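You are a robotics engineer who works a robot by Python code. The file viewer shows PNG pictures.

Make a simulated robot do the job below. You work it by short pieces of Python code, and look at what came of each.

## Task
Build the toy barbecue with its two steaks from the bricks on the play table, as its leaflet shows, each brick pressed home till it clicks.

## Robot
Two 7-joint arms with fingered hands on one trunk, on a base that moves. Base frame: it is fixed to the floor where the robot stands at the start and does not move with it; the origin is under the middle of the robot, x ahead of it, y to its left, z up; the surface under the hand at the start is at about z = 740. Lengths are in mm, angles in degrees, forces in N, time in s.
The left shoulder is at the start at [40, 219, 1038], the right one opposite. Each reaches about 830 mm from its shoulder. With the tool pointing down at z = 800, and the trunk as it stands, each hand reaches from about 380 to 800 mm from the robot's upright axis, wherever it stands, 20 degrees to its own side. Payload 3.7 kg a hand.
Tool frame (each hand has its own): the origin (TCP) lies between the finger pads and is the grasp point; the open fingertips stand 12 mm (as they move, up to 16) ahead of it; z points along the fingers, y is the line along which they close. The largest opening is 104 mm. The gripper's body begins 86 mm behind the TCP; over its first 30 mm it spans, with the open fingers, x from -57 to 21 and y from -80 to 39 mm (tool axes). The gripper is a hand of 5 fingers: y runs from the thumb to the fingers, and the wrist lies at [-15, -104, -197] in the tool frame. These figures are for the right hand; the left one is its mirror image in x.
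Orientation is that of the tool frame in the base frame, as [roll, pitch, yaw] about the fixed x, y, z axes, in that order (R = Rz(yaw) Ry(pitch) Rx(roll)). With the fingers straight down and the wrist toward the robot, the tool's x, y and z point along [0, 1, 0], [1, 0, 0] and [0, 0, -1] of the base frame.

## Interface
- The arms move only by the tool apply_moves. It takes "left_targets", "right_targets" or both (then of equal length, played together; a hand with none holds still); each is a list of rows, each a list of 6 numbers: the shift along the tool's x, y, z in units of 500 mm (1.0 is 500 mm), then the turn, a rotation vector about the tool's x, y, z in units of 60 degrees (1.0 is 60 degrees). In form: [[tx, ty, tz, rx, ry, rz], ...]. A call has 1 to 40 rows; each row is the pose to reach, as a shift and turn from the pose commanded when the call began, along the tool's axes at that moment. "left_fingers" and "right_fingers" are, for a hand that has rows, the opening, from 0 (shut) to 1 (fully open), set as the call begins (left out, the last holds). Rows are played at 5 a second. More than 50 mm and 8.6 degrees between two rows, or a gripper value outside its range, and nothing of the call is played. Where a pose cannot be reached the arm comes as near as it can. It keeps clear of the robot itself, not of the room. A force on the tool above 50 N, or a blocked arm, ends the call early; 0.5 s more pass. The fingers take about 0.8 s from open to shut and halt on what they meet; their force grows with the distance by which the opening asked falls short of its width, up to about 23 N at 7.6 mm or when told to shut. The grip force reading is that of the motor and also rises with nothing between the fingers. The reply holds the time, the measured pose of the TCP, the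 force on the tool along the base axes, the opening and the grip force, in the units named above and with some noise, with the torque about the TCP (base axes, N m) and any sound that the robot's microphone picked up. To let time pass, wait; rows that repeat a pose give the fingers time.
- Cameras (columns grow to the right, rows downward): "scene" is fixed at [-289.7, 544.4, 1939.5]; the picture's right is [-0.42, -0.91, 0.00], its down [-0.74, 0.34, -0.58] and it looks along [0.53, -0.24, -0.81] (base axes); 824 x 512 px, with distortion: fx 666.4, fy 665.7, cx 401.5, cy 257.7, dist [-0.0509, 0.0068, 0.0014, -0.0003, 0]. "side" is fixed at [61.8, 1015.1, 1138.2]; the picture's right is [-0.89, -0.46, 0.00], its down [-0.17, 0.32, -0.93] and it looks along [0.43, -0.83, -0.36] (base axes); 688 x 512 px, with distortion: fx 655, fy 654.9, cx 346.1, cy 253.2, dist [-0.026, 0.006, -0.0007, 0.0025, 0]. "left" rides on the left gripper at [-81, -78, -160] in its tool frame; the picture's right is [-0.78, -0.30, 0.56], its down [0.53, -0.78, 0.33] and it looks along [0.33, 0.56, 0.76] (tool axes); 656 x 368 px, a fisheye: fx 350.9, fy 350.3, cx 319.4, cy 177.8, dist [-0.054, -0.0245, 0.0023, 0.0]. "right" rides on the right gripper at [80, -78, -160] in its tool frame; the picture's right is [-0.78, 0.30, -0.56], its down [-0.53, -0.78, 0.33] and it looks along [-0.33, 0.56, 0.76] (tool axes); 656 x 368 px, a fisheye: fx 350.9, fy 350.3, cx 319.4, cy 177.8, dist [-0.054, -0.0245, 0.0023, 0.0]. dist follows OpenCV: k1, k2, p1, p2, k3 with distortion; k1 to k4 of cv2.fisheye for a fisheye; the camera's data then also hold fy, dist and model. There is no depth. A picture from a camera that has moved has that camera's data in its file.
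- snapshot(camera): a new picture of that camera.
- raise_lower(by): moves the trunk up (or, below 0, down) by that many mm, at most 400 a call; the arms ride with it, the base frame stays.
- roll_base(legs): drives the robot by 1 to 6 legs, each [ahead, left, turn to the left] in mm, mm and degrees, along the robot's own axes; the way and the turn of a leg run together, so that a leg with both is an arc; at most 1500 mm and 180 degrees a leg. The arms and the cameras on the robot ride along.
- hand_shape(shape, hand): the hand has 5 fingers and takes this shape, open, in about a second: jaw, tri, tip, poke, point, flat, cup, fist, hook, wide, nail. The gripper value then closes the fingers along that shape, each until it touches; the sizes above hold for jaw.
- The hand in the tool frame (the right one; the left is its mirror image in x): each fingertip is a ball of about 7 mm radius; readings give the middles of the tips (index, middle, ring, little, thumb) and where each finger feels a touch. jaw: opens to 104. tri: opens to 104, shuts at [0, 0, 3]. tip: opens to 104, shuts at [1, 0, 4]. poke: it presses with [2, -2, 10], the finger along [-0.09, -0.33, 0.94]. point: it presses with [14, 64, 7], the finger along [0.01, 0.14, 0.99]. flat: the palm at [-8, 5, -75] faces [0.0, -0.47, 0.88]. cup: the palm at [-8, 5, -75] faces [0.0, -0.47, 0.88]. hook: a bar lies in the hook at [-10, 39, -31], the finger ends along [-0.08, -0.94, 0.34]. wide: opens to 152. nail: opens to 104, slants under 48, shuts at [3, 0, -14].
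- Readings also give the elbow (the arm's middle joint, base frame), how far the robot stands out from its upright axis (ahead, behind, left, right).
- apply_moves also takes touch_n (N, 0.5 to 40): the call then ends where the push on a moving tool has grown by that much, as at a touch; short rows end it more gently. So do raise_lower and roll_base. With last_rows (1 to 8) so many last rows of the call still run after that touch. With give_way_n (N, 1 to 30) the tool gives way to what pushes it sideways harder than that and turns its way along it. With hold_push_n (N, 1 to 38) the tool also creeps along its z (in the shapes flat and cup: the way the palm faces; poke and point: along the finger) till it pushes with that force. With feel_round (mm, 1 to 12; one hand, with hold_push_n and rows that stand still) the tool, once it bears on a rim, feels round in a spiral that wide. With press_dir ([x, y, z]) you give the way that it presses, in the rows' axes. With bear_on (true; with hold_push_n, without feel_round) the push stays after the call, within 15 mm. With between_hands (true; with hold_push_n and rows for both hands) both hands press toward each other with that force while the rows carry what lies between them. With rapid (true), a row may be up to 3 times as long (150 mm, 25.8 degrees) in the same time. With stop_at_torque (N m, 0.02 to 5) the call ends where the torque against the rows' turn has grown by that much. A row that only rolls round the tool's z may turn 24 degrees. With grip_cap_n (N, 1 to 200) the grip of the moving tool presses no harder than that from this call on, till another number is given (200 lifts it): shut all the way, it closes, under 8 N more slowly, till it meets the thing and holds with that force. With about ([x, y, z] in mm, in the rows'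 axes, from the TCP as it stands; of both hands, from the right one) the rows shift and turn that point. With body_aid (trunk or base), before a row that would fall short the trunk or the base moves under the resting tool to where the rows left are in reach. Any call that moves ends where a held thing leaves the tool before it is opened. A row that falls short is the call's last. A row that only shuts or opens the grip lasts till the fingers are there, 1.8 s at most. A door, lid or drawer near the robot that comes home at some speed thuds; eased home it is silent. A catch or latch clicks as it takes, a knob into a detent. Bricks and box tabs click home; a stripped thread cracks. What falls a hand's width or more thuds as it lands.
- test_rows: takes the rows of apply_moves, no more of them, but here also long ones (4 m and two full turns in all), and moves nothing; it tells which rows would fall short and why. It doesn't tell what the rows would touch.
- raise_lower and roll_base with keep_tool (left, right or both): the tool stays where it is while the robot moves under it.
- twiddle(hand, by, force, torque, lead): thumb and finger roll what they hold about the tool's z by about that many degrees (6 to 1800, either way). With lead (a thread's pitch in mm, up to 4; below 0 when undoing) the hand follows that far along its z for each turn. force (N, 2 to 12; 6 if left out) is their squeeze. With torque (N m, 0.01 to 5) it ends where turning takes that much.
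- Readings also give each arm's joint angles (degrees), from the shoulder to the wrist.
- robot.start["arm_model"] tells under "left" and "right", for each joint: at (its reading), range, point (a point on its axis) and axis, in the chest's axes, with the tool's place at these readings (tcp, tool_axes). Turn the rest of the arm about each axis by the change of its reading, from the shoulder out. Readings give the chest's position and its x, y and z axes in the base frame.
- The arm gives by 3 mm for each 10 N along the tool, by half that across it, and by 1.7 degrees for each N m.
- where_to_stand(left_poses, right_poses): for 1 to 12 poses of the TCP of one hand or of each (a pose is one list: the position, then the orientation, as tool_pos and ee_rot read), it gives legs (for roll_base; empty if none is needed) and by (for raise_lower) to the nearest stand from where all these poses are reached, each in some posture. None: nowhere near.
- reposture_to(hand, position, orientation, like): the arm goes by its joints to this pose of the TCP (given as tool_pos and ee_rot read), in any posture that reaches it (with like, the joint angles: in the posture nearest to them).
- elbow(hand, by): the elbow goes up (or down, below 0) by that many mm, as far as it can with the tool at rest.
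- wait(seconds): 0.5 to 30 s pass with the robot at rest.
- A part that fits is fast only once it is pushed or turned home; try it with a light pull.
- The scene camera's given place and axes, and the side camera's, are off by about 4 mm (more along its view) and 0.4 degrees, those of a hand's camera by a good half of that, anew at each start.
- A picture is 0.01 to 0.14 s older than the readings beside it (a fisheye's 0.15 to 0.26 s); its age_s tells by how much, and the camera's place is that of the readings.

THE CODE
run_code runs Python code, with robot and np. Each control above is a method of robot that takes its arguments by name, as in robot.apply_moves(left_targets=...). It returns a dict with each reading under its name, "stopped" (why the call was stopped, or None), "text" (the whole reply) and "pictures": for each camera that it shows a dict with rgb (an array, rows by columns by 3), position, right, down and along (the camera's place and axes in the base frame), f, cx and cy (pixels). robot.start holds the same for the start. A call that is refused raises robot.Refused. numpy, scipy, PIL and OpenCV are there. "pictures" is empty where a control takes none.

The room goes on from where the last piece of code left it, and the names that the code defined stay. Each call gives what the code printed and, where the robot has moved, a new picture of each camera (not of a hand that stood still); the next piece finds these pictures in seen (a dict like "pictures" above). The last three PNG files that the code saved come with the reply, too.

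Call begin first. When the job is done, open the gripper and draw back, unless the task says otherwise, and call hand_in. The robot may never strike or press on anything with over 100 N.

Request:
begin()

```text
The code runs in /workdir/runs/start0.
time: 0.0
left_tool_pos: [459.3, 359.8, 988.8]
left_ee_rot: [-179.9, 0.2, 90.0]
left_ft_force: [0.4, -0.2, -0.7]
left_wrist_torque: [-0.02, 0.01, -0.02]
left_grip_width: 103.5
left_grasp_force: 0.1
left_shape: jaw
left_fingertips: [[-6.2, 57.7, 3.3], [10.4, 59.2, 3.5], [28.1, 60.4, -0.2], [43.8, 56.7, -19.3], [0.2, -59.9, 2.2]]
left_joint angles: [58.5, 57.9, -15.1, 110.8, 64.4, -108.3, 26.9]
left_elbow: [198.2, 483.8, 962.4]
right_tool_pos: [538.0, -125.6, 1014.9]
right_ee_rot: [-179.8, 0.2, 89.9]
right_ft_force: [0.5, -0.2, -0.2]
right_wrist_torque: [0.02, 0.01, 0.03]
right_grip_width: 103.7
right_grasp_force: 0.0
right_shape: jaw
right_fingertips: [[5.3, 58.1, 3.0], [-11.1, 58.6, 4.6], [-27.7, 58.3, -0.3], [-42.4, 56.6, -18.8], [-0.2, -59.1, 1.6]]
right_joint angles: [94.4, 31.7, -62.3, 96.8, -116.6, 101.1, -124.3]
right_elbow: [318.1, -370.6, 1069.7]
trunk travel left (down, up): [-275.0, 196.0]
robot x, y, heading: [-1.9, -1.3, 0.1]
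stands out: [613.0, 409.0, 564.0, 445.0]
chest position: [2.6, 0.0, 1038.3]
chest axes: [[1.0, 0.0, -0.0017], [0.0, 1.0, -0.001], [0.0017, 0.001, 1.0]]
at 0 s; pictures: scene, right, left, side
```

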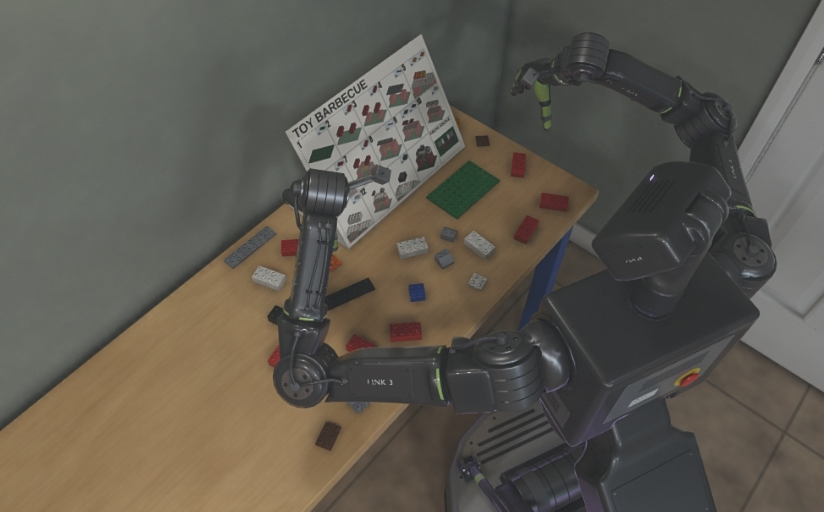

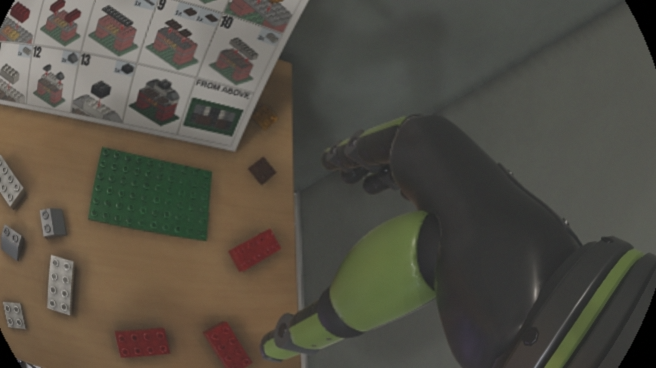

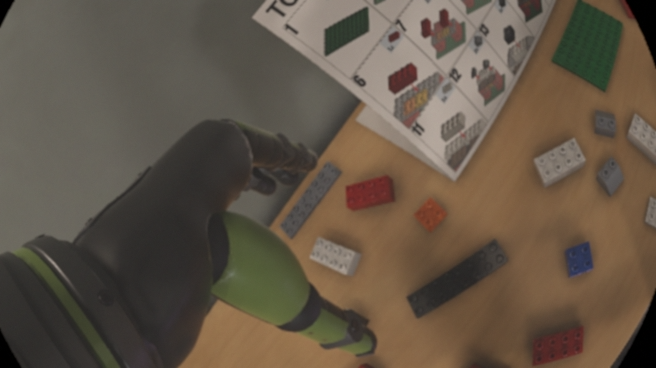

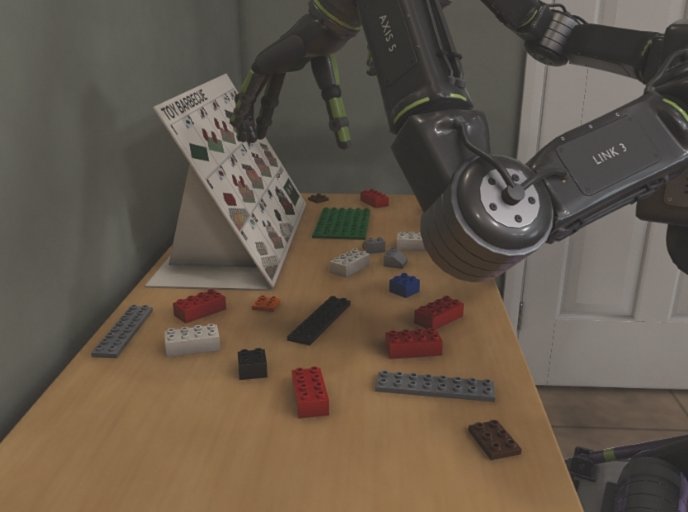

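```python
import numpy as np, cv2, os
from PIL import Image
print(robot.start.keys())
for k,v in robot.start['pictures'].items():
    print(k,{a:(b if a!='rgb' else b.shape) for a,b in v.items()})
print(robot.start['arm_model'])
print(os.getcwd(), os.listdir('.'))
def sv(name,rgb,crop=None,s=2):
    im=Image.fromarray(np.asarray(rgb).astype(np.uint8))
    if crop: im=im.crop(crop)
    im=im.resize((int(im.width*s),int(im.height*s)),Image.LANCZOS); im.save(name)
P=robot.start['pictures']
sv('a.png',P['scene']['rgb'],(200,20,620,470),3)
sv('b.png',P['right']['rgb'],(0,0,330,368),3)
```

```text
dict_keys(['stopped', 'text', 'time', 'left_tool_pos', 'left_ee_rot', 'left_ft_force', 'left_wrist_torque', 'left_grip_width', 'left_grasp_force', 'left_shape', 'left_fingertips', 'left_joint angles', 'left_elbow', 'right_tool_pos', 'right_ee_rot', 'right_ft_force', 'right_wrist_torque', 'right_grip_width', 'right_grasp_force', 'right_shape', 'right_fingertips', 'right_joint angles', 'right_elbow', 'trunk travel left (down, up)', 'robot x, y, heading', 'stands out', 'chest position', 'chest axes', 'pictures', 'arm_model'])
scene {'position': array([-289.7,  544.4, 1939.5]), 'right': array([-0.4168, -0.909 ,  0.    ]), 'down': array([-0.7405,  0.3395, -0.58  ]), 'along': array([ 0.5273, -0.2417, -0.8146]), 'f': 666.4, 'cx': 401.5, 'cy': 257.7, 'fy': 665.7, 'dist': array([-0.0509,  0.0068,  0.0014, -0.0003,  0.    ]), 'model': 'radial', 'age_s': 0.075, 'rgb': (512, 824, 3)}
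right {'position': array([ 459.,  -46., 1175.]), 'right': array([ 0.2971, -0.7741,  0.559 ]), 'down': array([-0.7765, -0.5367, -0.3304]), 'along': array([ 0.5557, -0.3358, -0.7606]), 'f': 350.9, 'cx': 319.4, 'cy': 177.8, 'fy': 350.3, 'dist': array([-0.054 , -0.0245,  0.0023,  0.    ]), 'model': 'fisheye', 'age_s': 0.226, 'rgb': (368, 656, 3)}
left {'position': array([ 381.6,  279.3, 1148.6]), 'right': array([-0.2968, -0.777 , -0.5551]), 'down': array([-0.778 ,  0.5338, -0.3313]), 'along': array([ 0.5537,  0.3336, -0.763 ]), 'f': 350.9, 'cx': 319.4, 'cy': 177.8, 'fy': 350.3, 'dist': array([-0.054 , -0.0245,  0.0023,  0.    ]), 'model': 'fisheye', 'age_s': 0.159, 'rgb': (368, 656, 3)}
side {'position': array([  61.8, 1015.1, 1138.2]), 'right': array([-0.8877, -0.4604,  0.    ]), 'down': array([-0.1664,  0.3209, -0.9324]), 'along': array([ 0.4292, -0.8277, -0.3614]), 'f': 655.0, 'cx': 346.1, 'cy': 253.2, 'fy': 654.9, 'dist': array([-0.026 ,  0.006 , -0.0007,  0.0025,  0.    ]), 'model': 'radial', 'age_s': 0.073, 'rgb': (512, 688, 3)}
{'left': {'at': [58.52, 57.89, -15.07, 110.75, 64.43, -108.35, 26.95], 'range': [[-66.0, 170.0], [-23.0, 147.0], [-147.0, 147.0], [2.0, 144.0], [-164.0, 164.0], [-115.0, 115.0], [-172.0, 172.0]], 'point': [[38.2, 149.6, 0.8], [38.2, 218.1, 0.9], [81.4, 298.7, -25.4], [196.0, 484.1, -72.5], [254.8, 458.7, -1.3], [351.5, 373.0, 150.3], [384.6, 373.1, 106.4]], 'axis': [[0.0, -1.0, -0.001], [0.5208, -0.0009, 0.8537], [-0.4538, -0.8473, 0.276], [0.5628, -0.5126, -0.6484], [-0.4852, 0.4301, -0.7613], [-0.3606, -0.8916, -0.2739], [-0.6033, -0.001, 0.7975]], 'slides': [False, False, False, False, False, False, False], 'tcp': [456.3, 358.2, -46.8], 'tool_axes': [[-0.0008, 1.0, 0.0006], [1.0, 0.0008, 0.0018], [0.0018, 0.0006, -1.0]]}, 'right': {'at': [94.39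, 31.68, -62.33, 96.77, -116.6, 101.14, -124.33], 'range': [[-66.0, 170.0], [-23.0, 147.0], [-147.0, 147.0], [2.0, 144.0], [-164.0, 164.0], [-115.0, 115.0], [-172.0, 172.0]], 'point': [[38.3, -151.7, 0.5], [38.3, -220.2, 0.4], [119.0, -270.2, 6.7], [315.9, -371.7, 31.4], [364.2, -304.5, 79.7], [428.7, -143.3, 177.0], [461.9, -143.2, 133.2]], 'axis': [[0.0, -1.0, -0.001], [0.0782, 0.001, -0.9969], [0.8484, -0.5253, 0.066], [-0.3124, -0.3961, 0.8634], [0.3244, 0.8098, 0.4889], [-0.6584, 0.5644, -0.498], [0.6037, 0.0008, -0.7972]], 'slides': [False, False, False, False, False, False, False], 'tcp': [533.6, -128.1, -20.0], 'tool_axes': [[0.0, 1.0, 0.001], [1.0, 0.0, 0.0023], [0.0023, 0.001, -1.0]]}}
/workdir/runs/start0 ['now.json', '.link', '.new', '.mark', '.shown', 'printed.txt', 'pics']
at 0 s; pictures: a.png, b.png
```

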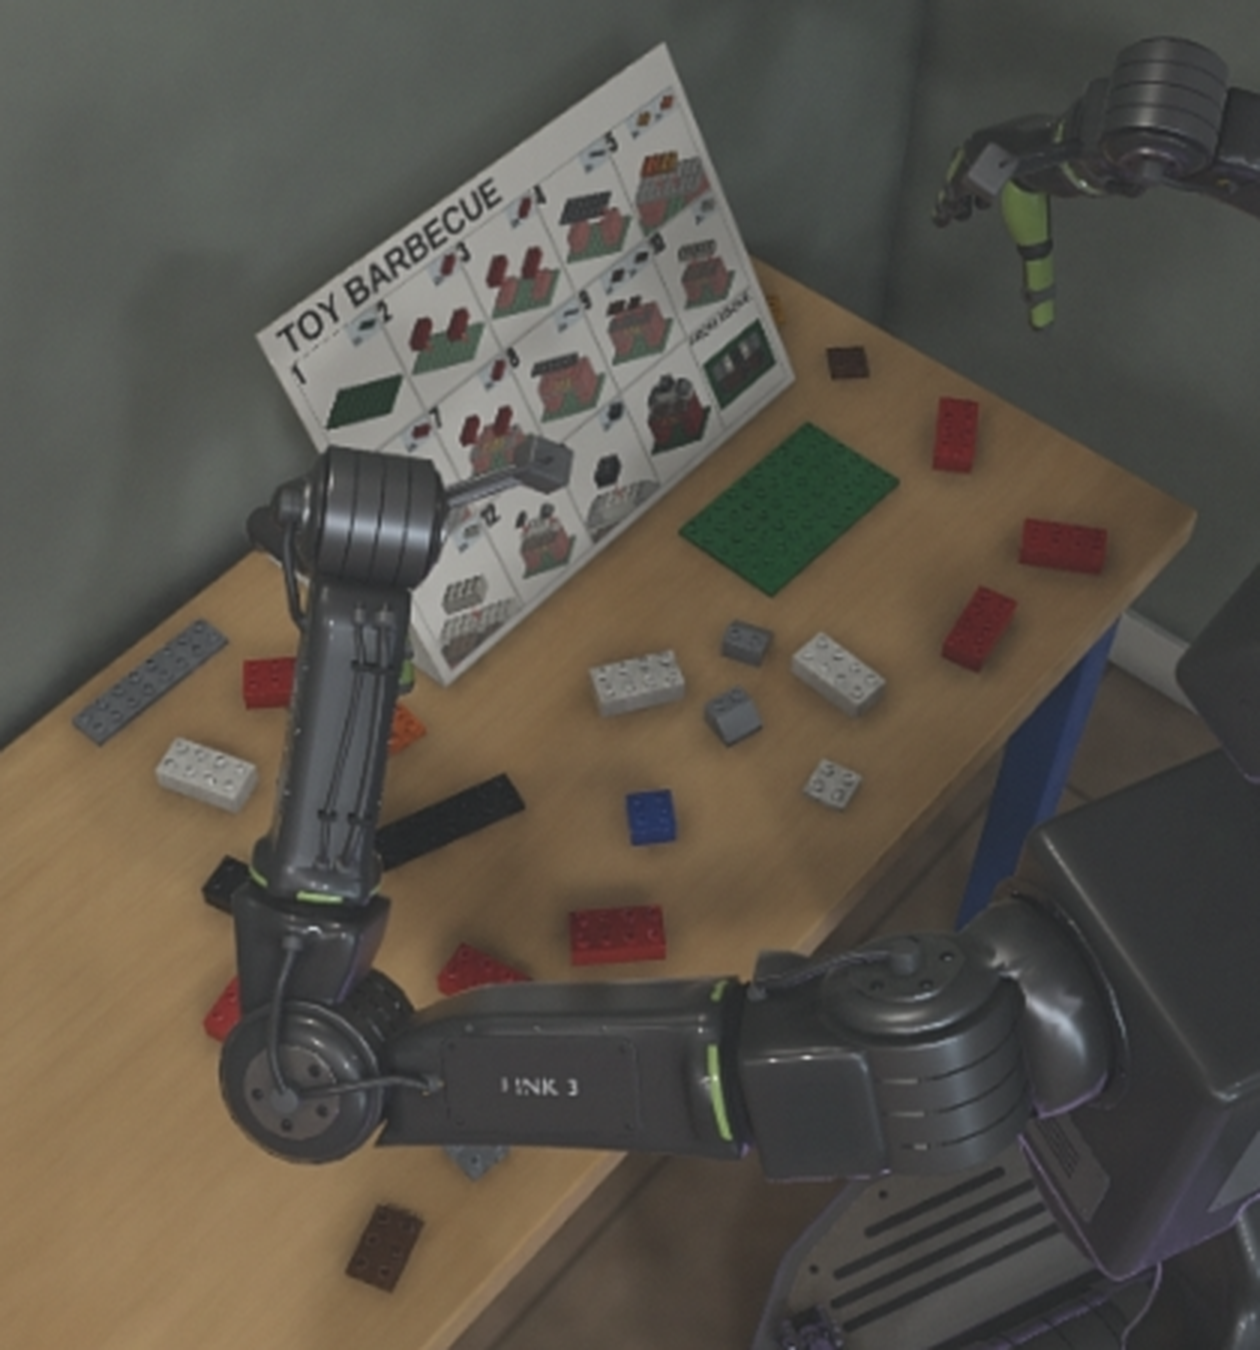

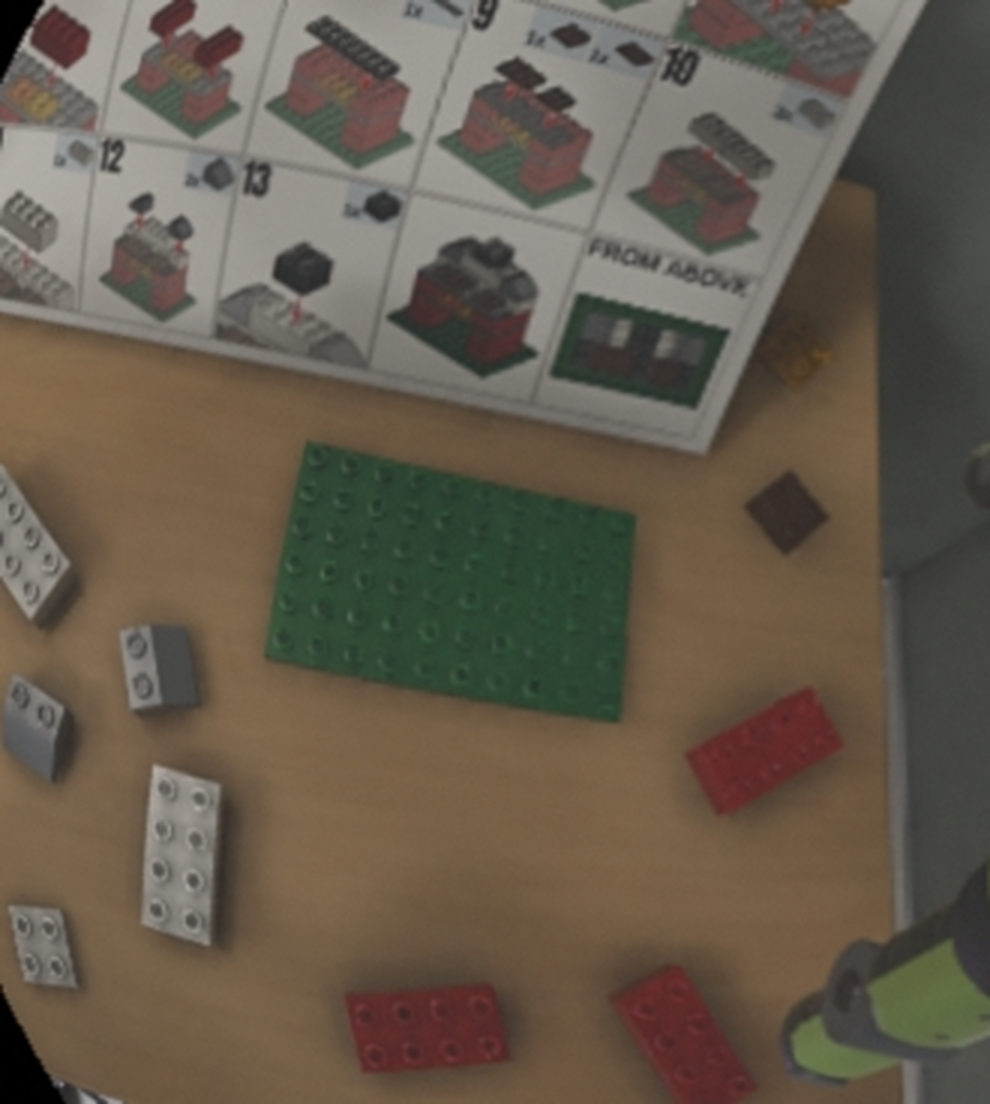

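```python
from scipy.spatial.transform import Rotation as Rot, Slerp
import time, pickle
def rpy2R(r): return Rot.from_euler('xyz',r,degrees=True).as_matrix()
def R2rpy(R): return Rot.from_matrix(R).as_euler('xyz',degrees=True)
def camR(c): 
    M=np.array([c['right'],c['down'],c['along']]).T
    u,s,vt=np.linalg.svd(M); return u@vt
def proj(c,X):
    X=np.atleast_2d(np.asarray(X,float)); p=(X-c['position'])@camR(c)
    d=c['dist']
    if c['model']=='fisheye':
        r=np.hypot(p[:,0],p[:,1])+1e-12; th=np.arctan2(r,p[:,2])
        td=th*(1+d[0]*th**2+d[1]*th**4+d[2]*th**6+d[3]*th**8)
        x=p[:,0]/r*td; y=p[:,1]/r*td
    else:
        a=p[:,0]/p[:,2]; b=p[:,1]/p[:,2]; r2=a*a+b*b
        k=1+d[0]*r2+d[1]*r2**2+d[4]*r2**3
        x=a*k+2*d[2]*a*b+d[3]*(r2+2*a*a); y=b*k+d[2]*(r2+2*b*b)+2*d[3]*a*b
    return np.stack([c['f']*x+c['cx'],c['fy']*y+c['cy']],1)
def ray(c,uv):
    uv=np.atleast_2d(np.asarray(uv,float))
    K=np.array([[c['f'],0,c['cx']],[0,c['fy'],c['cy']],[0,0,1]])
    if c['model']=='fisheye':
        x=(uv[:,0]-c['cx'])/c['f']; y=(uv[:,1]-c['cy'])/c['fy']; td=np.hypot(x,y)+1e-12; th=td.copy(); d=c['dist']
        for i in range(30):
            th=th-(th*(1+d[0]*th**2+d[1]*th**4+d[2]*th**6+d[3]*th**8)-td)/(1+3*d[0]*th**2+5*d[1]*th**4+7*d[2]*th**6+9*d[3]*th**8)
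        v=np.stack([x/td*np.sin(th),y/td*np.sin(th),np.cos(th)],1)
    else:
        n=cv2.undistortPoints(uv.reshape(-1,1,2),K,np.array(c['dist'])).reshape(-1,2)
        v=np.c_[n,np.ones(len(n))]; v/=np.linalg.norm(v,axis=1)[:,None]
    return v@camR(c).T
def onz(c,uv,z):
    v=ray(c,uv); t=(z-c['position'][2])/v[:,2]; return c['position']+v*t[:,None]
def tri(obs):
    A=np.zeros((3,3));b=np.zeros(3)
    for c,uv in obs:
        v=ray(c,uv)[0]; M=np.eye(3)-np.outer(v,v); A+=M; b+=M@c['position']
    X=np.linalg.solve(A,b); return X,[np.round(proj(c,X)[0]-uv,1) for c,uv in obs]
np.set_printoptions(precision=2,suppress=True,linewidth=160)
S=P['scene'];D=P['side'];RC=P['right'];LC=P['left']
print('leaf TL',tri([(S,(285.5,131.5)),(D,(153,106)),(LC,(253,17))]))
print('leaf TR',tri([(S,(421.5,34.5)),(D,(227,74))]))
print('leaf BL',tri([(S,(348,248.5)),(D,(272,288)),(LC,(455,181))]))
print('leaf BR',tri([(S,(465,146.5)),(D,(305,204)),(RC,(235.5,151))]))
for n,uv in dict(p1=(469,161),p2=(500,180.5),p3=(457.5,218.5),p4=(426.5,197)).items(): print(n,onz(S,uv,745))
print(onz(RC,[(102.5,147),(212,171),(206.5,240.5),(88.5,219.5)],745))
def ortho(c,x0,x1,y0,y1,z,res):
    xs=np.arange(x1,x0,-res); ys=np.arange(y1,y0,-res)
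    Y,X=np.meshgrid(ys,xs); uv=proj(c,np.c_[X.ravel(),Y.ravel(),np.full(X.size,z)]).astype(np.float32)
    return cv2.remap(np.ascontiguousarray(c['rgb']),uv[:,0].reshape(X.shape),uv[:,1].reshape(X.shape),cv2.INTER_CUBIC)
def orthog(c,x0,x1,y0,y1,z,res,step=50,gain=1.0):
    im=np.clip(ortho(c,x0,x1,y0,y1,z,res)*gain,0,255).astype(np.uint8)
    for x in np.arange(np.ceil(x0/step)*step,x1,step):
        r=int(round((x1-x)/res)); cv2.line(im,(0,r),(12,r),(255,255,0),1); cv2.putText(im,'%d'%x,(14,r+4),0,0.4,(255,255,0),1)
        for y in np.arange(np.ceil(y0/step)*step,y1,step):
            cv2.drawMarker(im,(int(round((y1-y)/res)),r),(0,255,255),cv2.MARKER_CROSS,5)
    for y in np.arange(np.ceil(y0/step)*step,y1,step):
        q=int(round((y1-y)/res)); cv2.putText(im,'%d'%y,(q-12,12),0,0.4,(255,255,0),1)
    return im
Image.fromarray(orthog(S,200,800,-300,750,750,0.75)).save('a.png')
Image.fromarray(orthog(D,200,800,-300,750,750,0.75)).save('b.png')
```

```text
leaf TL (array([ 695.97,  349.01, 1003.7 ]), [array([-0.5, -0.2]), array([1.7, 2.2]), array([-2.1, -1.8])])
leaf TR (array([ 866.28,  -35.57, 1004.67]), [array([-0.1, -0.1]), array([0.2, 0.1])])
leaf BL (array([557.38, 287.93, 743.61]), [array([-0.4, -0.1]), array([2.2, 0.8]), array([-1.6, -1.6])])
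leaf BR (array([730.89, -97.39, 743.32]), [array([-0.5, -0.2]), array([1.5, 0.7]), array([ 0.7, -1.3])])
p1 [[680.05 -82.88 745.  ]]
p2 [[ 592.17 -120.45  745.  ]]
p3 [[530.47  26.78 745.  ]]
p4 [[618.62  63.2  745.  ]]
[[ 616.74   64.46  745.  ]
 [ 679.14  -82.45  745.  ]
 [ 589.63 -119.9   745.  ]
 [ 527.15   26.9   745.  ]]
at 0 s; pictures: a.png, b.png
```

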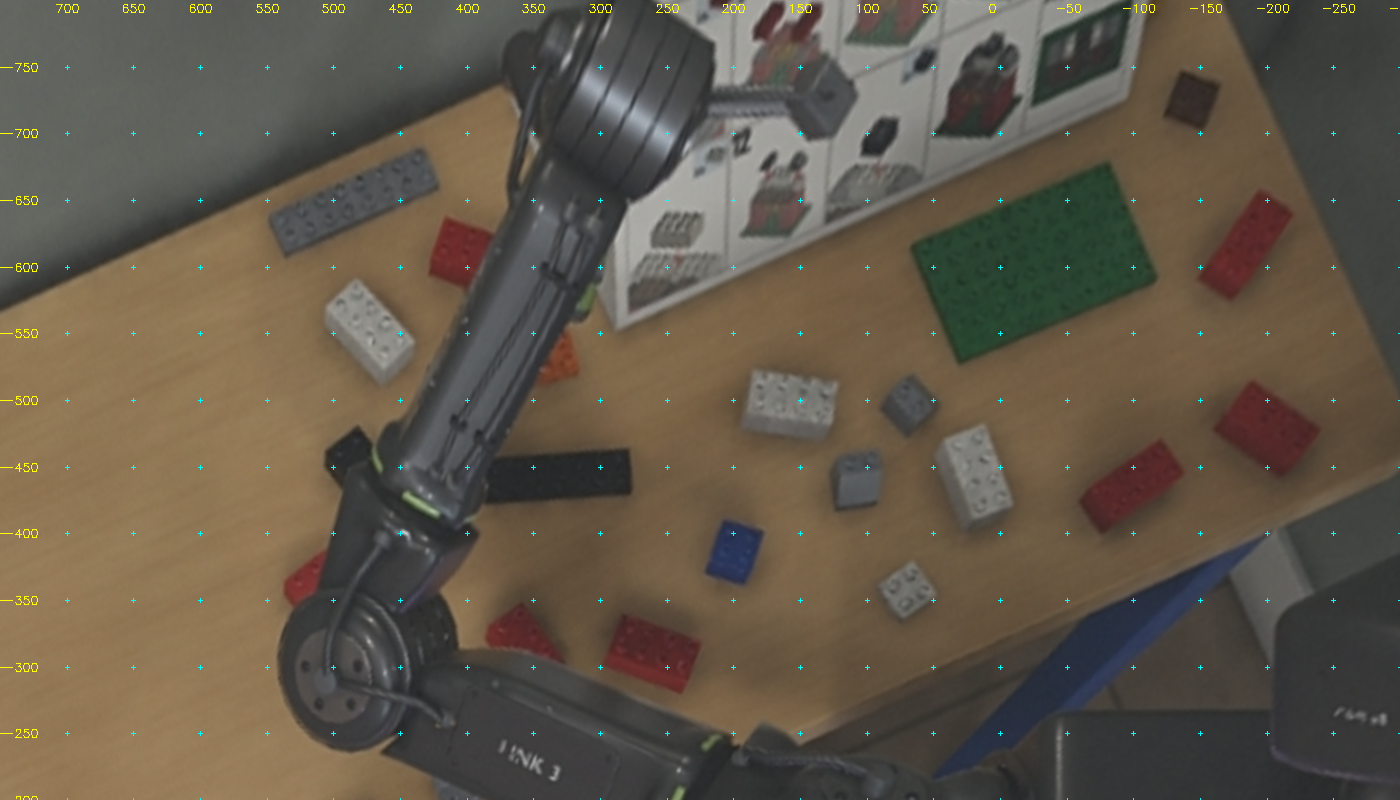

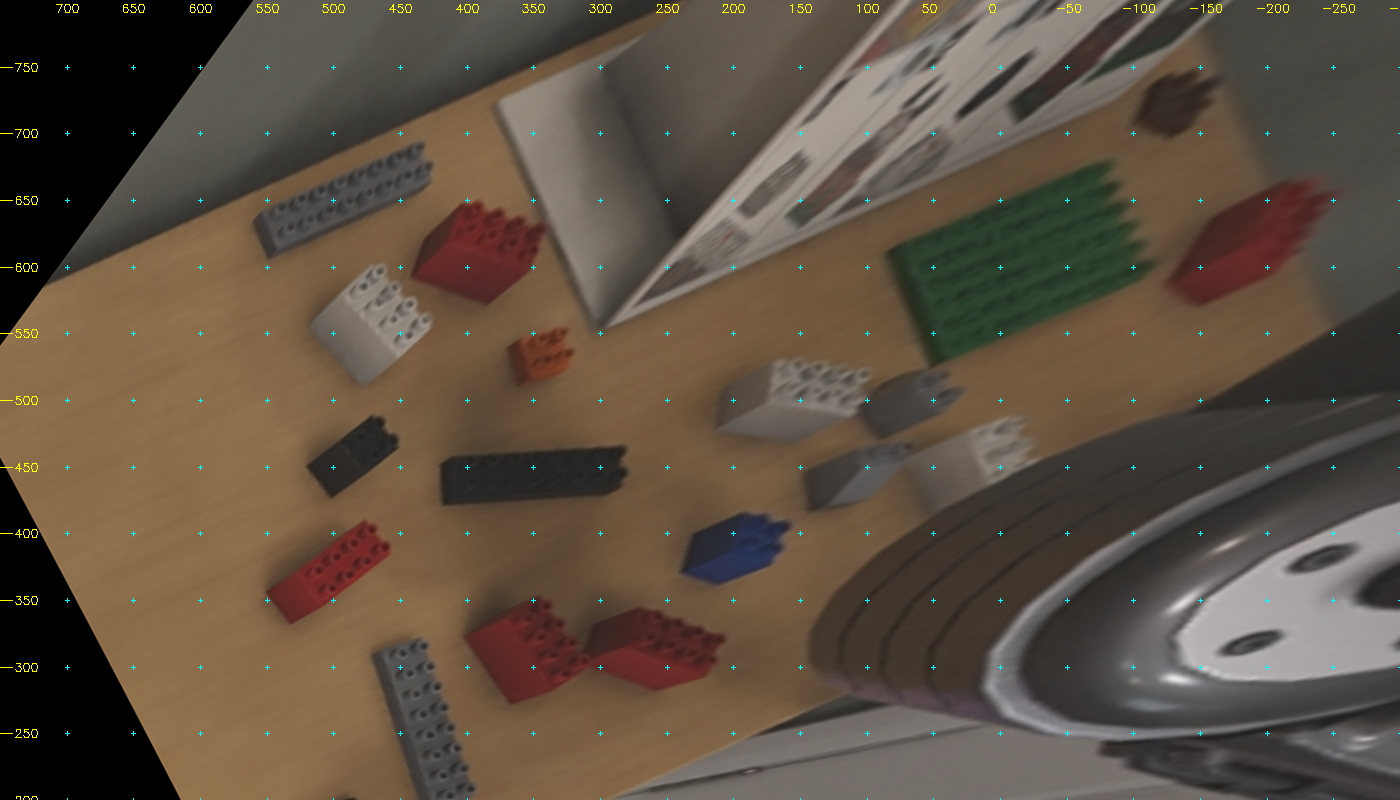

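```python
ST=dict(robot.start); LOG=[]; CMD={}
def upd(r):
    global ST
    ST.update({k:v for k,v in r.items() if k!='pictures'}); return r
def pose(h): return np.array(ST[h+'_tool_pos'],float), rpy2R(ST[h+'_ee_rot'])
def Rz(a): return Rot.from_euler('z',a,degrees=True).as_matrix()
def Rx(a): return Rot.from_euler('x',a,degrees=True).as_matrix()
def Ry(a): return Rot.from_euler('y',a,degrees=True).as_matrix()
R0=np.array([[0,1,0],[1,0,0],[0,0,-1.]]).T
def Rdown(head,tilt=0,side=0):
    # head: heading of tool y (thumb->fingers); tilt>0: finger direction leans toward +y
    return Rz(head)@R0@Rx(-tilt)@Ry(side)
def mkrows(p0,Ra,wps,step=30,astep=6.5):
    rows=[];pc,Rc=p0,Ra
    for p,R in wps:
        p=np.array(p,float); R=Rc if R is None else R
        rv=Rot.from_matrix(Rc.T@R).as_rotvec()
        n=max(1,int(np.ceil(np.linalg.norm(p-pc)/step)),int(np.ceil(np.degrees(np.linalg.norm(rv))/astep)))
        for i in range(1,n+1):
            t=i/n; pp=pc+(p-pc)*t; RR=Rc@Rot.from_rotvec(rv*t).as_matrix()
            rows.append(list(Ra.T@(pp-p0)/500)+list(np.degrees(Rot.from_matrix(Ra.T@RR).as_rotvec())/60))
        pc,Rc=p,R
    return [[float(x) for x in r] for r in rows]
def brief(h):
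    return '%s t=%.1f pos=%s rot=%s F=%s T=%s w=%s gf=%s'%(h,ST['time'],ST[h+'_tool_pos'],ST[h+'_ee_rot'],ST[h+'_ft_force'],ST[h+'_wrist_torque'],ST[h+'_grip_width'],ST[h+'_grasp_force'])
def test(h,wps):
    p0,Ra=pose(h); rows=mkrows(p0,Ra,wps,60,12)
    r=robot.test_rows(**{h+'_targets':rows[:40]}); return r
BL=np.array([557.4,287.9,743.6]);BR=np.array([730.9,-97.4,743.3]);TL=np.array([695,349,1003.7])
lu=(BR-BL)/np.linalg.norm(BR-BL); lv=TL-BL; lv-=lu*(lv@lu); lv/=np.linalg.norm(lv); ln=np.cross(lu,lv); print(lu,lv,ln)
def handpts(h):
    s=1 if h=='right' else -1
    pts=[[6,66,10],[-11,66,11],[-28,66,7],[-50,64,-12],[0,-67,9],[24,74,-60],[-58,74,-60],[-58,-68,-129],[24,-68,-129],[80,-78,-160],[-15,-104,-197]]
    return np.array(pts,float)*[s,1,1]
def leafdist(h,p,R):
    X=p+handpts(h)@R.T-BL; return np.c_[X@lu,X@lv,X@ln]
for head,tilt in [(60,0),(50,10),(40,0)]:
    R=Rdown(head,tilt); cam=R@np.array([80,-78,-160]); print(head,tilt,R2rpy(R),cam,R@np.array([-0.33,0.56,0.76]))
r=test('right',[([560,-40,960],Rdown(50,10))]); print(r['text'])
```

```text
[ 0.41 -0.91 -0.  ] [0.46 0.21 0.87] [-0.79 -0.36  0.5 ]
60 0 [180.   0. 150.] [-108.28  -27.55  160.  ] [ 0.57  0.32 -0.76]
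50 10 [170.   0. 140.] [-128.52  -28.7   144.02] [ 0.69  0.31 -0.65]
40 0 [180.   0. 130.] [-111.17   11.15  160.  ] [ 0.64  0.11 -0.76]
every row is in reach
right fingertips at the last pose, as now bent (base frame): [[590.0, 7.0, 969.0], [604.0, -3.0, 968.0], [617.0, -15.0, 972.0], [625.0, -28.0, 991.0], [521.0, -86.0, 949.0]]
at 0 s; pictures: scene, side
```

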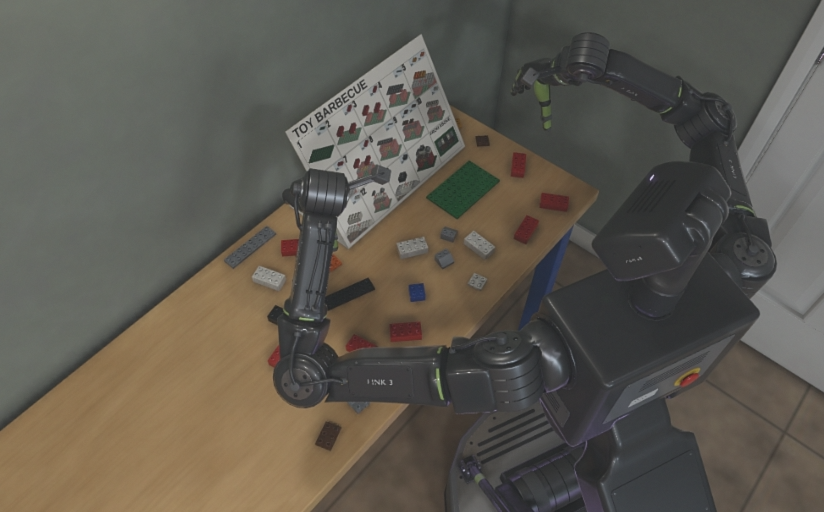

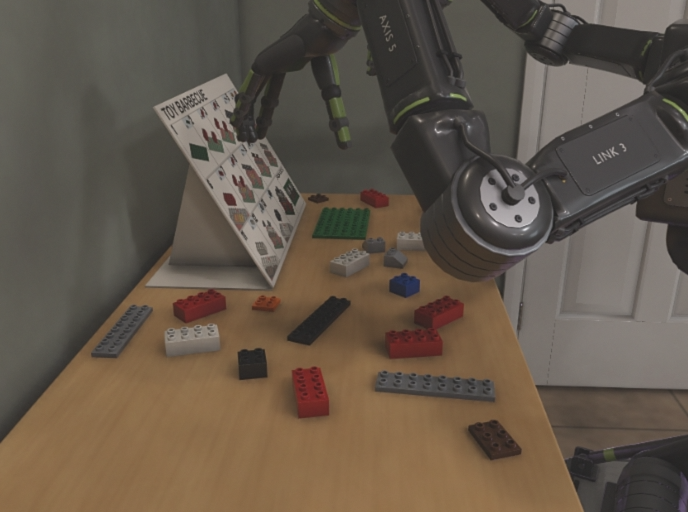

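```python
def go(h,wps,f=None,step=30,astep=6.5,hold=0,quiet=False,**kw):
    if isinstance(wps,tuple): wps=[wps]
    p0,Ra=pose(h); rows=mkrows(p0,Ra,wps,step,astep); rows+= [rows[-1]]*hold
    assert len(rows)<=40,len(rows)
    a={h+'_targets':rows}
    if f is not None: a[h+'_fingers']=float(f)
    r=upd(robot.apply_moves(**a,**kw)); LOG.append(r)
    if not quiet or r['stopped']: print(brief(h),'| stop:',r['stopped'])
    return r
def snap(c): 
    r=robot.snapshot(camera=c); upd(r); return r['pictures'][c]
def leafrect(c,u0=0,u1=422,v0=0,v1=300,res=0.3):
    us=np.arange(u0,u1,res); vs=np.arange(v1,v0,-res); U,V=np.meshgrid(us,vs)
    X=BL+U.reshape(-1,1)*lu+V.reshape(-1,1)*lv; uv=proj(c,X).astype(np.float32)
    return cv2.remap(np.ascontiguousarray(c['rgb']),uv[:,0].reshape(U.shape),uv[:,1].reshape(U.shape),cv2.INTER_CUBIC)
print(test('left',[([400,520,1020],Rdown(20))])['text'])
r=go('left',([400,520,1020],Rdown(20)))
print(r['text'])
R=Rdown(45,15); p=np.array([620,-10,900])
print(leafdist('right',p,R))
print(test('right',[(p,R)])['text'])
```

```text
every row is in reach
left fingertips at the last pose, as now bent (base frame): [[456.0, 534.0, 1018.0], [451.0, 550.0, 1017.0], [446.0, 566.0, 1021.0], [438.0, 579.0, 1040.0], [344.0, 499.0, 1019.0]]
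left t=1.7 pos=[398.7, 520.5, 1018.9] rot=[180.0, 0.2, 110.0] F=[-1.0, -0.7, -0.6] T=[0.01, 0.02, 0.01] w=103.5 gf=0.1 | stop: None
time: 1.7
left_tool_pos: [398.7, 520.5, 1018.9]
left_ee_rot: [180.0, 0.2, 110.0]
left_ft_force: [-1.0, -0.7, -0.6]
left_wrist_torque: [0.01, 0.02, 0.01]
left_grip_width: 103.5
left_grasp_force: 0.1
left_shape: jaw
left_fingertips: [[-6.2, 57.7, 3.3], [10.4, 59.2, 3.5], [28.1, 60.4, -0.2], [43.8, 56.7, -19.3], [0.2, -59.9, 2.2]]
left_joint angles: [43.9, 88.3, -7.2, 101.3, 77.0, -93.9, 27.2]
left_elbow: [63.8, 533.2, 1046.5]
right_tool_pos: [537.9, -125.8, 1015.0]
right_ee_rot: [-179.8, 0.2, 89.9]
right_ft_force: [0.6, -0.2, 0.2]
right_wrist_torque: [0.01, 0.02, 0.0]
right_grip_width: 103.7
right_grasp_force: 0.0
right_shape: jaw
right_fingertips: [[5.3, 58.1, 3.0], [-11.1, 58.6, 4.6], [-27.7, 58.3, -0.3], [-42.4, 56.6, -18.8], [-0.2, -59.1, 1.6]]
right_joint angles: [94.3, 31.8, -62.4, 96.6, -116.6, 101.0, -124.5]
right_elbow: [318.1, -370.6, 1069.7]
left joints allow a turn about the tool's z of: [80.0, -30.0]
trunk travel left (down, up): [-275.0, 196.0]
robot x, y, heading: [-1.9, -1.3, 0.1]
stands out: [613.0, 409.0, 594.0, 445.0]
chest position: [1.9, 1.8, 1037.7]
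chest axes: [[1.0, -0.0001, -0.0008], [0.0001, 1.0, -0.0016], [0.0008, 0.0016, 1.0]]
[[268.1  139.28  86.78]
 [283.9  141.59  80.87]
 [300.16 147.48  78.44]
 [323.15 163.63  86.18]
 [319.35  51.12 172.37]
 [254.9  191.52 135.61]
 [331.57 206.13 110.48]
 [386.49 159.42 250.94]
 [309.82 144.81 276.06]
 [263.7  150.23 321.24]
 [364.81 176.02 334.74]]
every row is in reach
right fingertips at the last pose, as now bent (base frame): [[654.0, 34.0, 914.0], [667.0, 23.0, 914.0], [678.0, 10.0, 917.0], [684.0, -6.0, 935.0], [579.0, -51.0, 884.0]]
at 2 s; pictures: scene, left, side
```

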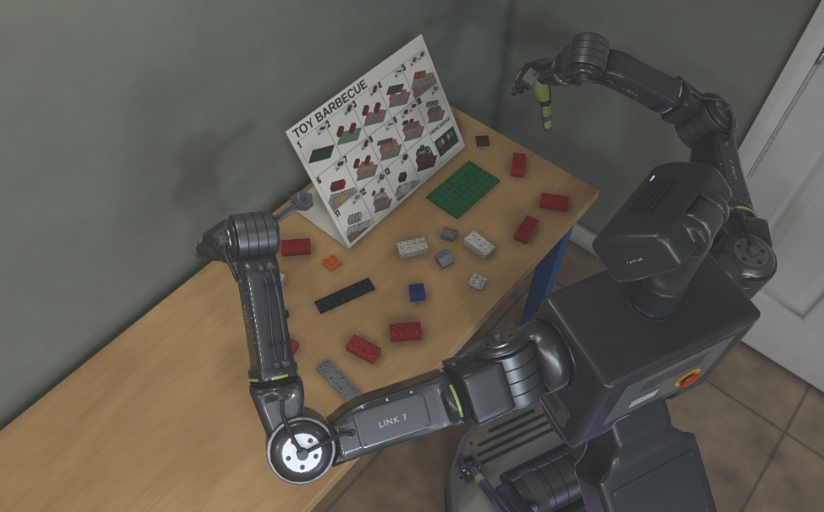

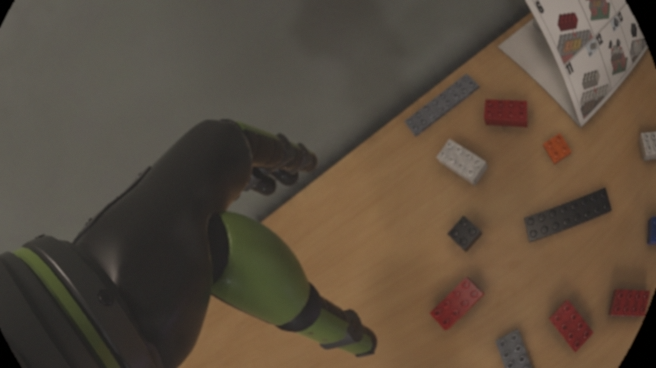

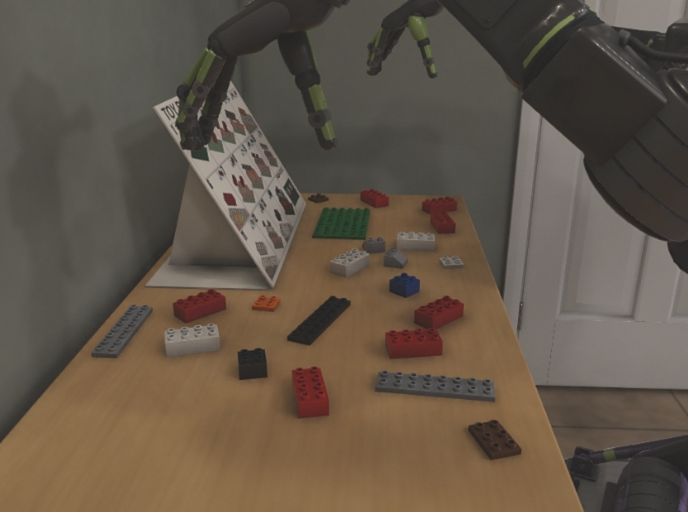

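```python
R=Rdown(45,15); p=np.array([620,-10,900])
r=go('right',[([560,-60,980],Rdown(30,8)),(p,R)],f=0.0)
c=snap('right'); LV=[c]
Image.fromarray(leafrect(c)).save('a.png')
print(r['text'])
```

```text
right t=4.8 pos=[618.1, -11.5, 900.7] rot=[165.0, 0.1, 135.0] F=[-0.6, 0.5, -0.3] T=[0.0, 0.02, 0.0] w=15.3 gf=0.2 | stop: None
time: 4.8
left_tool_pos: [400.4, 519.1, 1018.2]
left_ee_rot: [-179.9, 0.1, 110.0]
left_ft_force: [-0.8, 0.5, -0.9]
left_wrist_torque: [-0.02, 0.0, -0.01]
left_grip_width: 103.5
left_grasp_force: 0.0
left_shape: jaw
left_fingertips: [[-6.2, 57.7, 3.3], [10.4, 59.2, 3.5], [28.1, 60.4, -0.2], [43.8, 56.7, -19.3], [0.2, -59.9, 2.2]]
left_joint angles: [43.8, 88.2, -7.0, 101.5, 76.8, -94.0, 27.3]
left_elbow: [62.1, 537.8, 1044.7]
right_tool_pos: [618.1, -11.5, 900.7]
right_ee_rot: [165.0, 0.1, 135.0]
right_ft_force: [-0.6, 0.5, -0.3]
right_wrist_torque: [0.0, 0.02, 0.0]
right_grip_width: 15.3
right_grasp_force: 0.2
right_shape: jaw
right_fingertips: [[5.7, 10.1, 3.5], [-10.6, 14.3, 4.7], [-26.9, 14.6, 0.2], [-42.4, 20.5, -11.9], [-0.1, -18.3, 3.6]]
right_joint angles: [77.9, 25.5, -65.5, 81.7, -110.7, 55.2, -172.2]
right_elbow: [329.7, -338.5, 984.6]
right joints allow a turn about the tool's z of: [140.0, 0.0]
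trunk travel left (down, up): [-275.0, 196.0]
robot x, y, heading: [-1.9, -1.3, 0.1]
stands out: [676.0, 409.0, 595.0, 415.0]
chest position: [1.5, 1.3, 1037.8]
chest axes: [[1.0, 0.0, -0.0013], [0.0, 1.0, -0.0017], [0.0013, 0.0017, 1.0]]
at 5 s; pictures: scene, right, side, a.png
```

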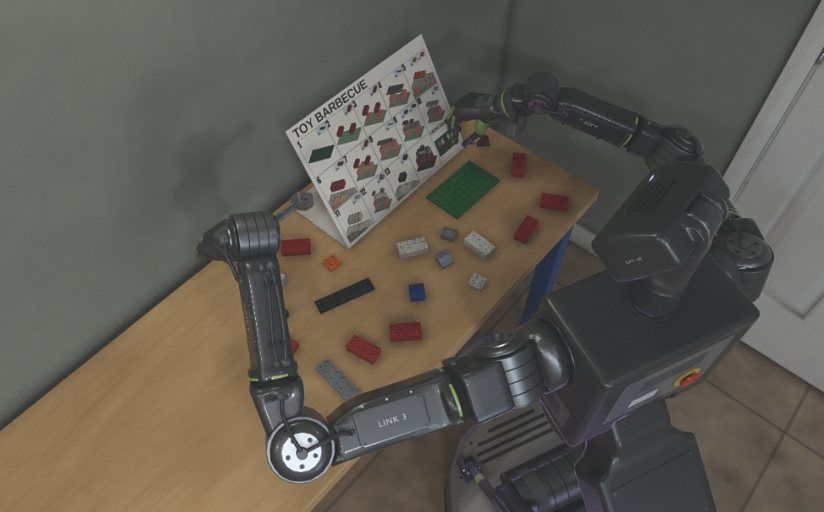

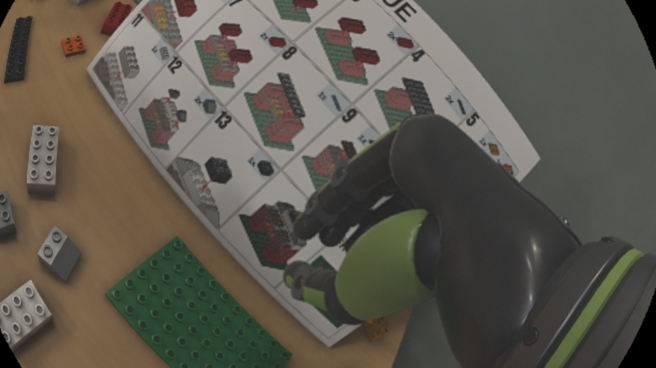

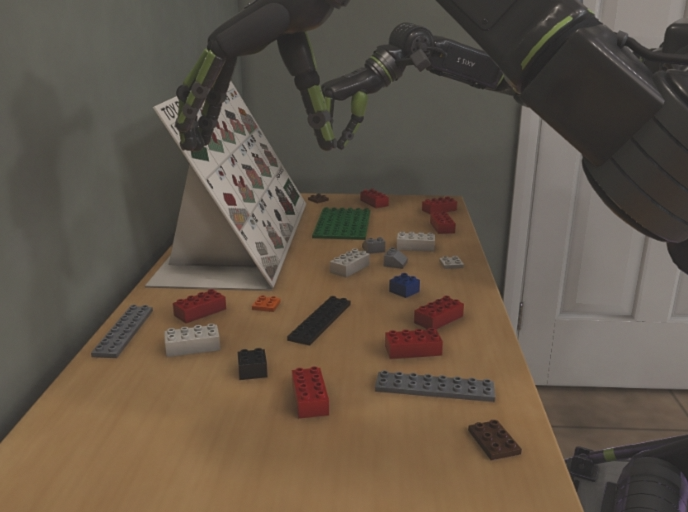

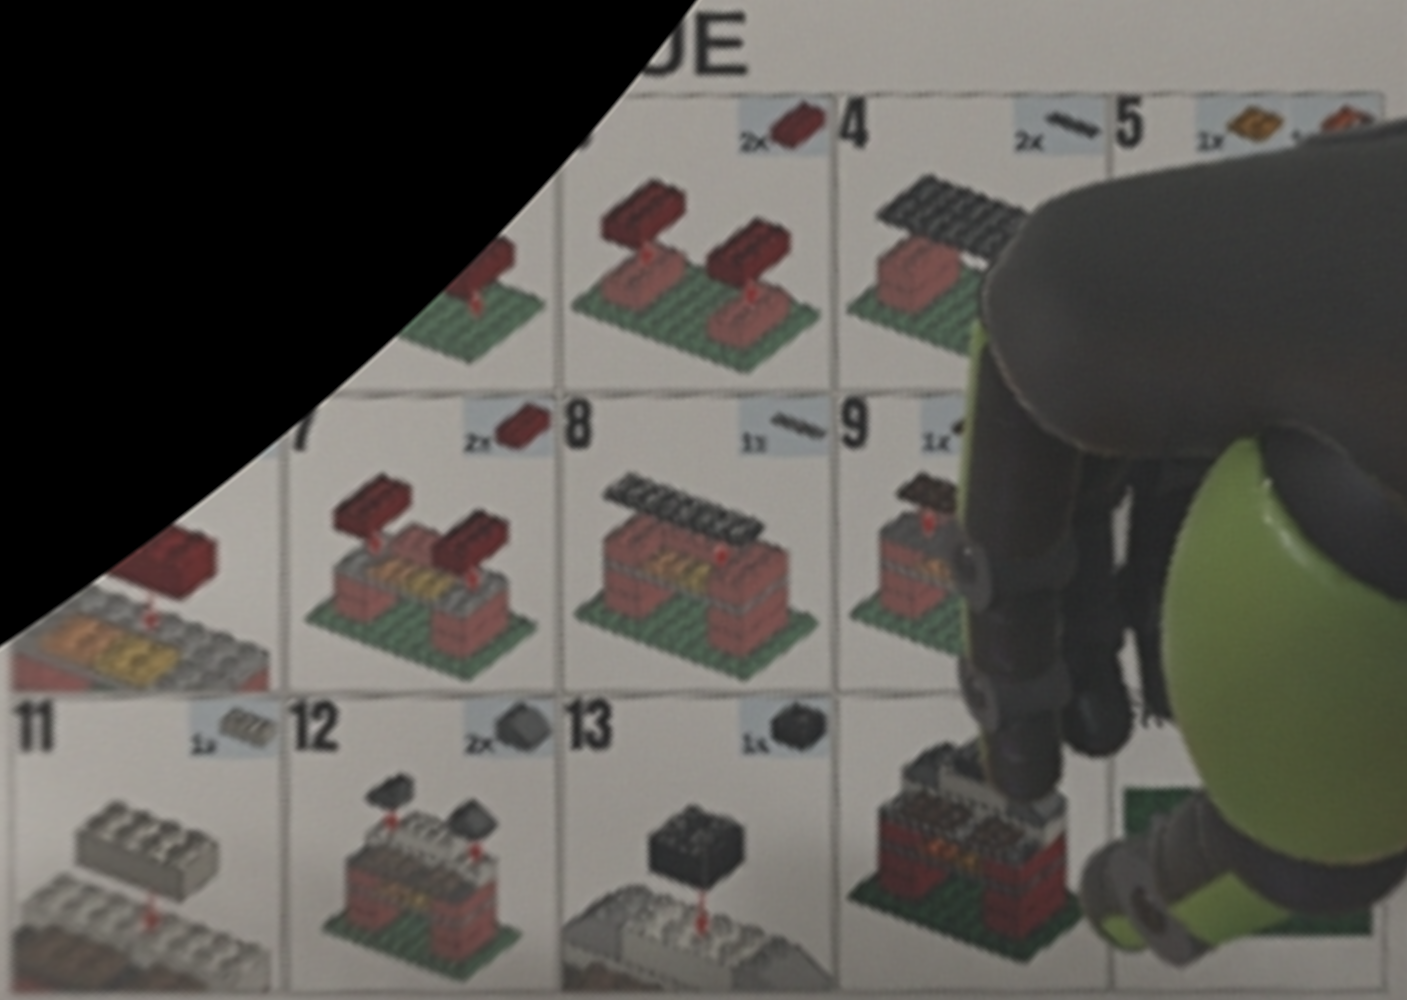

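```python
r=upd(robot.hand_shape(shape='fist',hand='right')); print(r['right_fingertips'])
fistpts=np.array([[x,y,z] for x in(-58,28) for y in(-52,41) for z in (-129,-12)]+[[80,-78,-160],[-15,-104,-197]],float)
def readpose(u,v,tilt,d,head=24):
    R=Rdown(head,tilt); X=BL+u*lu+v*lv
    dirv=R@np.array([0.02,0.55,0.835]); cam=X-d*dirv; p=cam-R@np.array([80,-78,-160.])
    H=p+fistpts@R.T
    return p,R,((H-BL)@ln).min(),H[:,2].min()
plans=[]
for v,tilt,d in [(227,27,225),(137,27,225),(50,12,225)]:
    for u in (374,292,210,127,45):
        p,R,cl,zm=readpose(u,v,tilt,d); t=test('right',[(p,R)])['text'].split('\n')[0]
        print(u,v,p,round(cl),round(zm),t[:150])
```

```text
[[6.1, -4.6, -56.4], [-9.7, -6.8, -55.0], [-25.5, -9.7, -57.7], [-36.8, -10.3, -63.4], [21.3, 20.0, -18.6]]
374 227 [ 800.28 -105.48  943.86] 36 931 right hand would fall short: row 3, 4 (row 3: joint 7 at its end (1 is at the shoulder); short by 47.0 mm and 5.0 degrees; another posture of the arm 
292 227 [766.61 -30.71 943.92] 36 931 every row is in reach
210 227 [732.94  44.06 943.98] 36 931 every row is in reach
127 227 [698.86 119.74 944.04] 36 931 every row is in reach
45 227 [665.19 194.51 944.1 ] 36 931 every row is in reach
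374 137 [ 759.14 -123.94  865.97] 36 853 every row is in reach
292 137 [725.48 -49.17 866.03] 36 853 every row is in reach
210 137 [691.81  25.6  866.09] 36 853 every row is in reach
127 137 [657.73 101.28 866.15] 36 853 every row is in reach
45 137 [624.06 176.05 866.2 ] 36 853 every row is in reach
374 50 [ 722.01 -140.62  804.36] 30 805 every row is in reach
292 50 [688.34 -65.85 804.42] 30 805 every row is in reach
210 50 [654.67   8.92 804.48] 30 805 every row is in reach
127 50 [620.59  84.6  804.54] 30 805 every row is in reach
45 50 [586.92 159.37 804.6 ] 30 806 every row is in reach
at 7 s; pictures: scene, right, side
```

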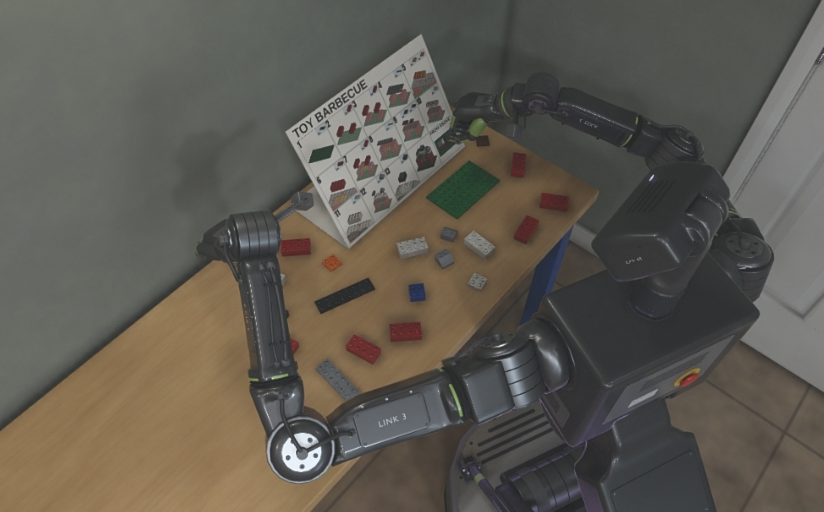

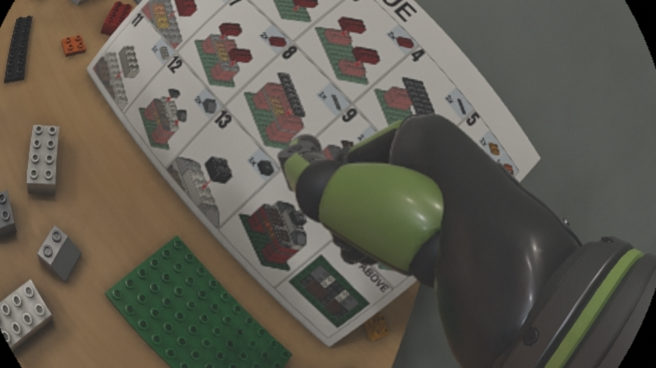

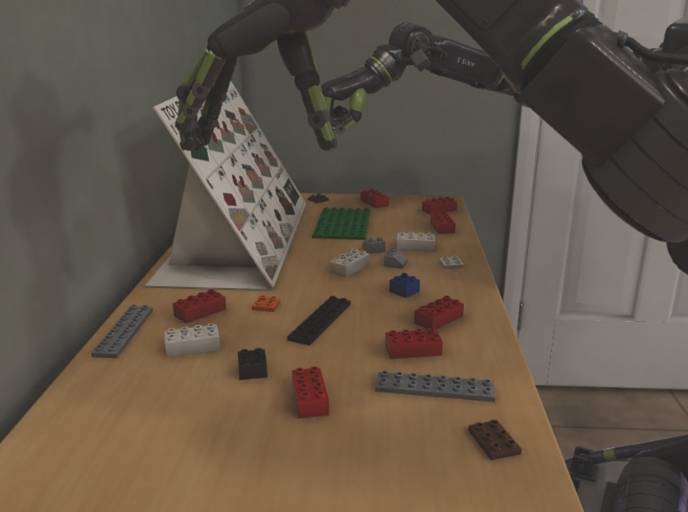

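```python
print('wall base',onz(S,[(580,221),(600,235),(715,335),(800,395)],0))
PV={}
def scan(u,v,tilt,d,head=24,n=3):
    p,R,cl,zm=readpose(u,v,tilt,d,head); go('right',(p,R),hold=2,quiet=True)
    cs=[snap('right') for i in range(n)]
    c=dict(cs[-1]); c['rgb']=np.mean([k['rgb'].astype(np.float32) for k in cs],0); return c
for v,us in [(227,(292,210,127,45)),(137,(45,127,210,292,374))]:
    for u in us:
        PV[(u,v)]=scan(u,v,27,228)
print(brief('right'))
def panel(c,u,v,res=0.13,w=46,h=49):
    im=leafrect(c,u-w,u+w,v-h,v+h,res); im=np.clip(im/170.*255,0,255).astype(np.uint8); return im
Image.fromarray(np.vstack([np.hstack([panel(PV[(45,227)],45,227),panel(PV[(127,227)],127,227)]),np.hstack([panel(PV[(210,227)],210,227),panel(PV[(292,227)],292,227)])])).save('a.png')
Image.fromarray(np.vstack([np.hstack([panel(PV[(45,137)],45,137),panel(PV[(127,137)],127,137)]),np.hstack([panel(PV[(210,137)],210,137),panel(PV[(292,137)],292,137)])])).save('b.png')
```

```text
wall base [[ 841.18 -707.55    0.  ]
 [ 754.82 -738.19    0.  ]
 [ 242.25 -850.5    -0.  ]
 [ -46.14 -957.71    0.  ]]
right t=18.5 pos=[758.4, -126.1, 869.0] rot=[152.7, 0.0, 114.2] F=[0.5, 0.6, 0.1] T=[0.0, -0.01, 0.02] w=96.0 gf=0.1
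at 19 s; pictures: scene, right, side, a.png, b.png
```

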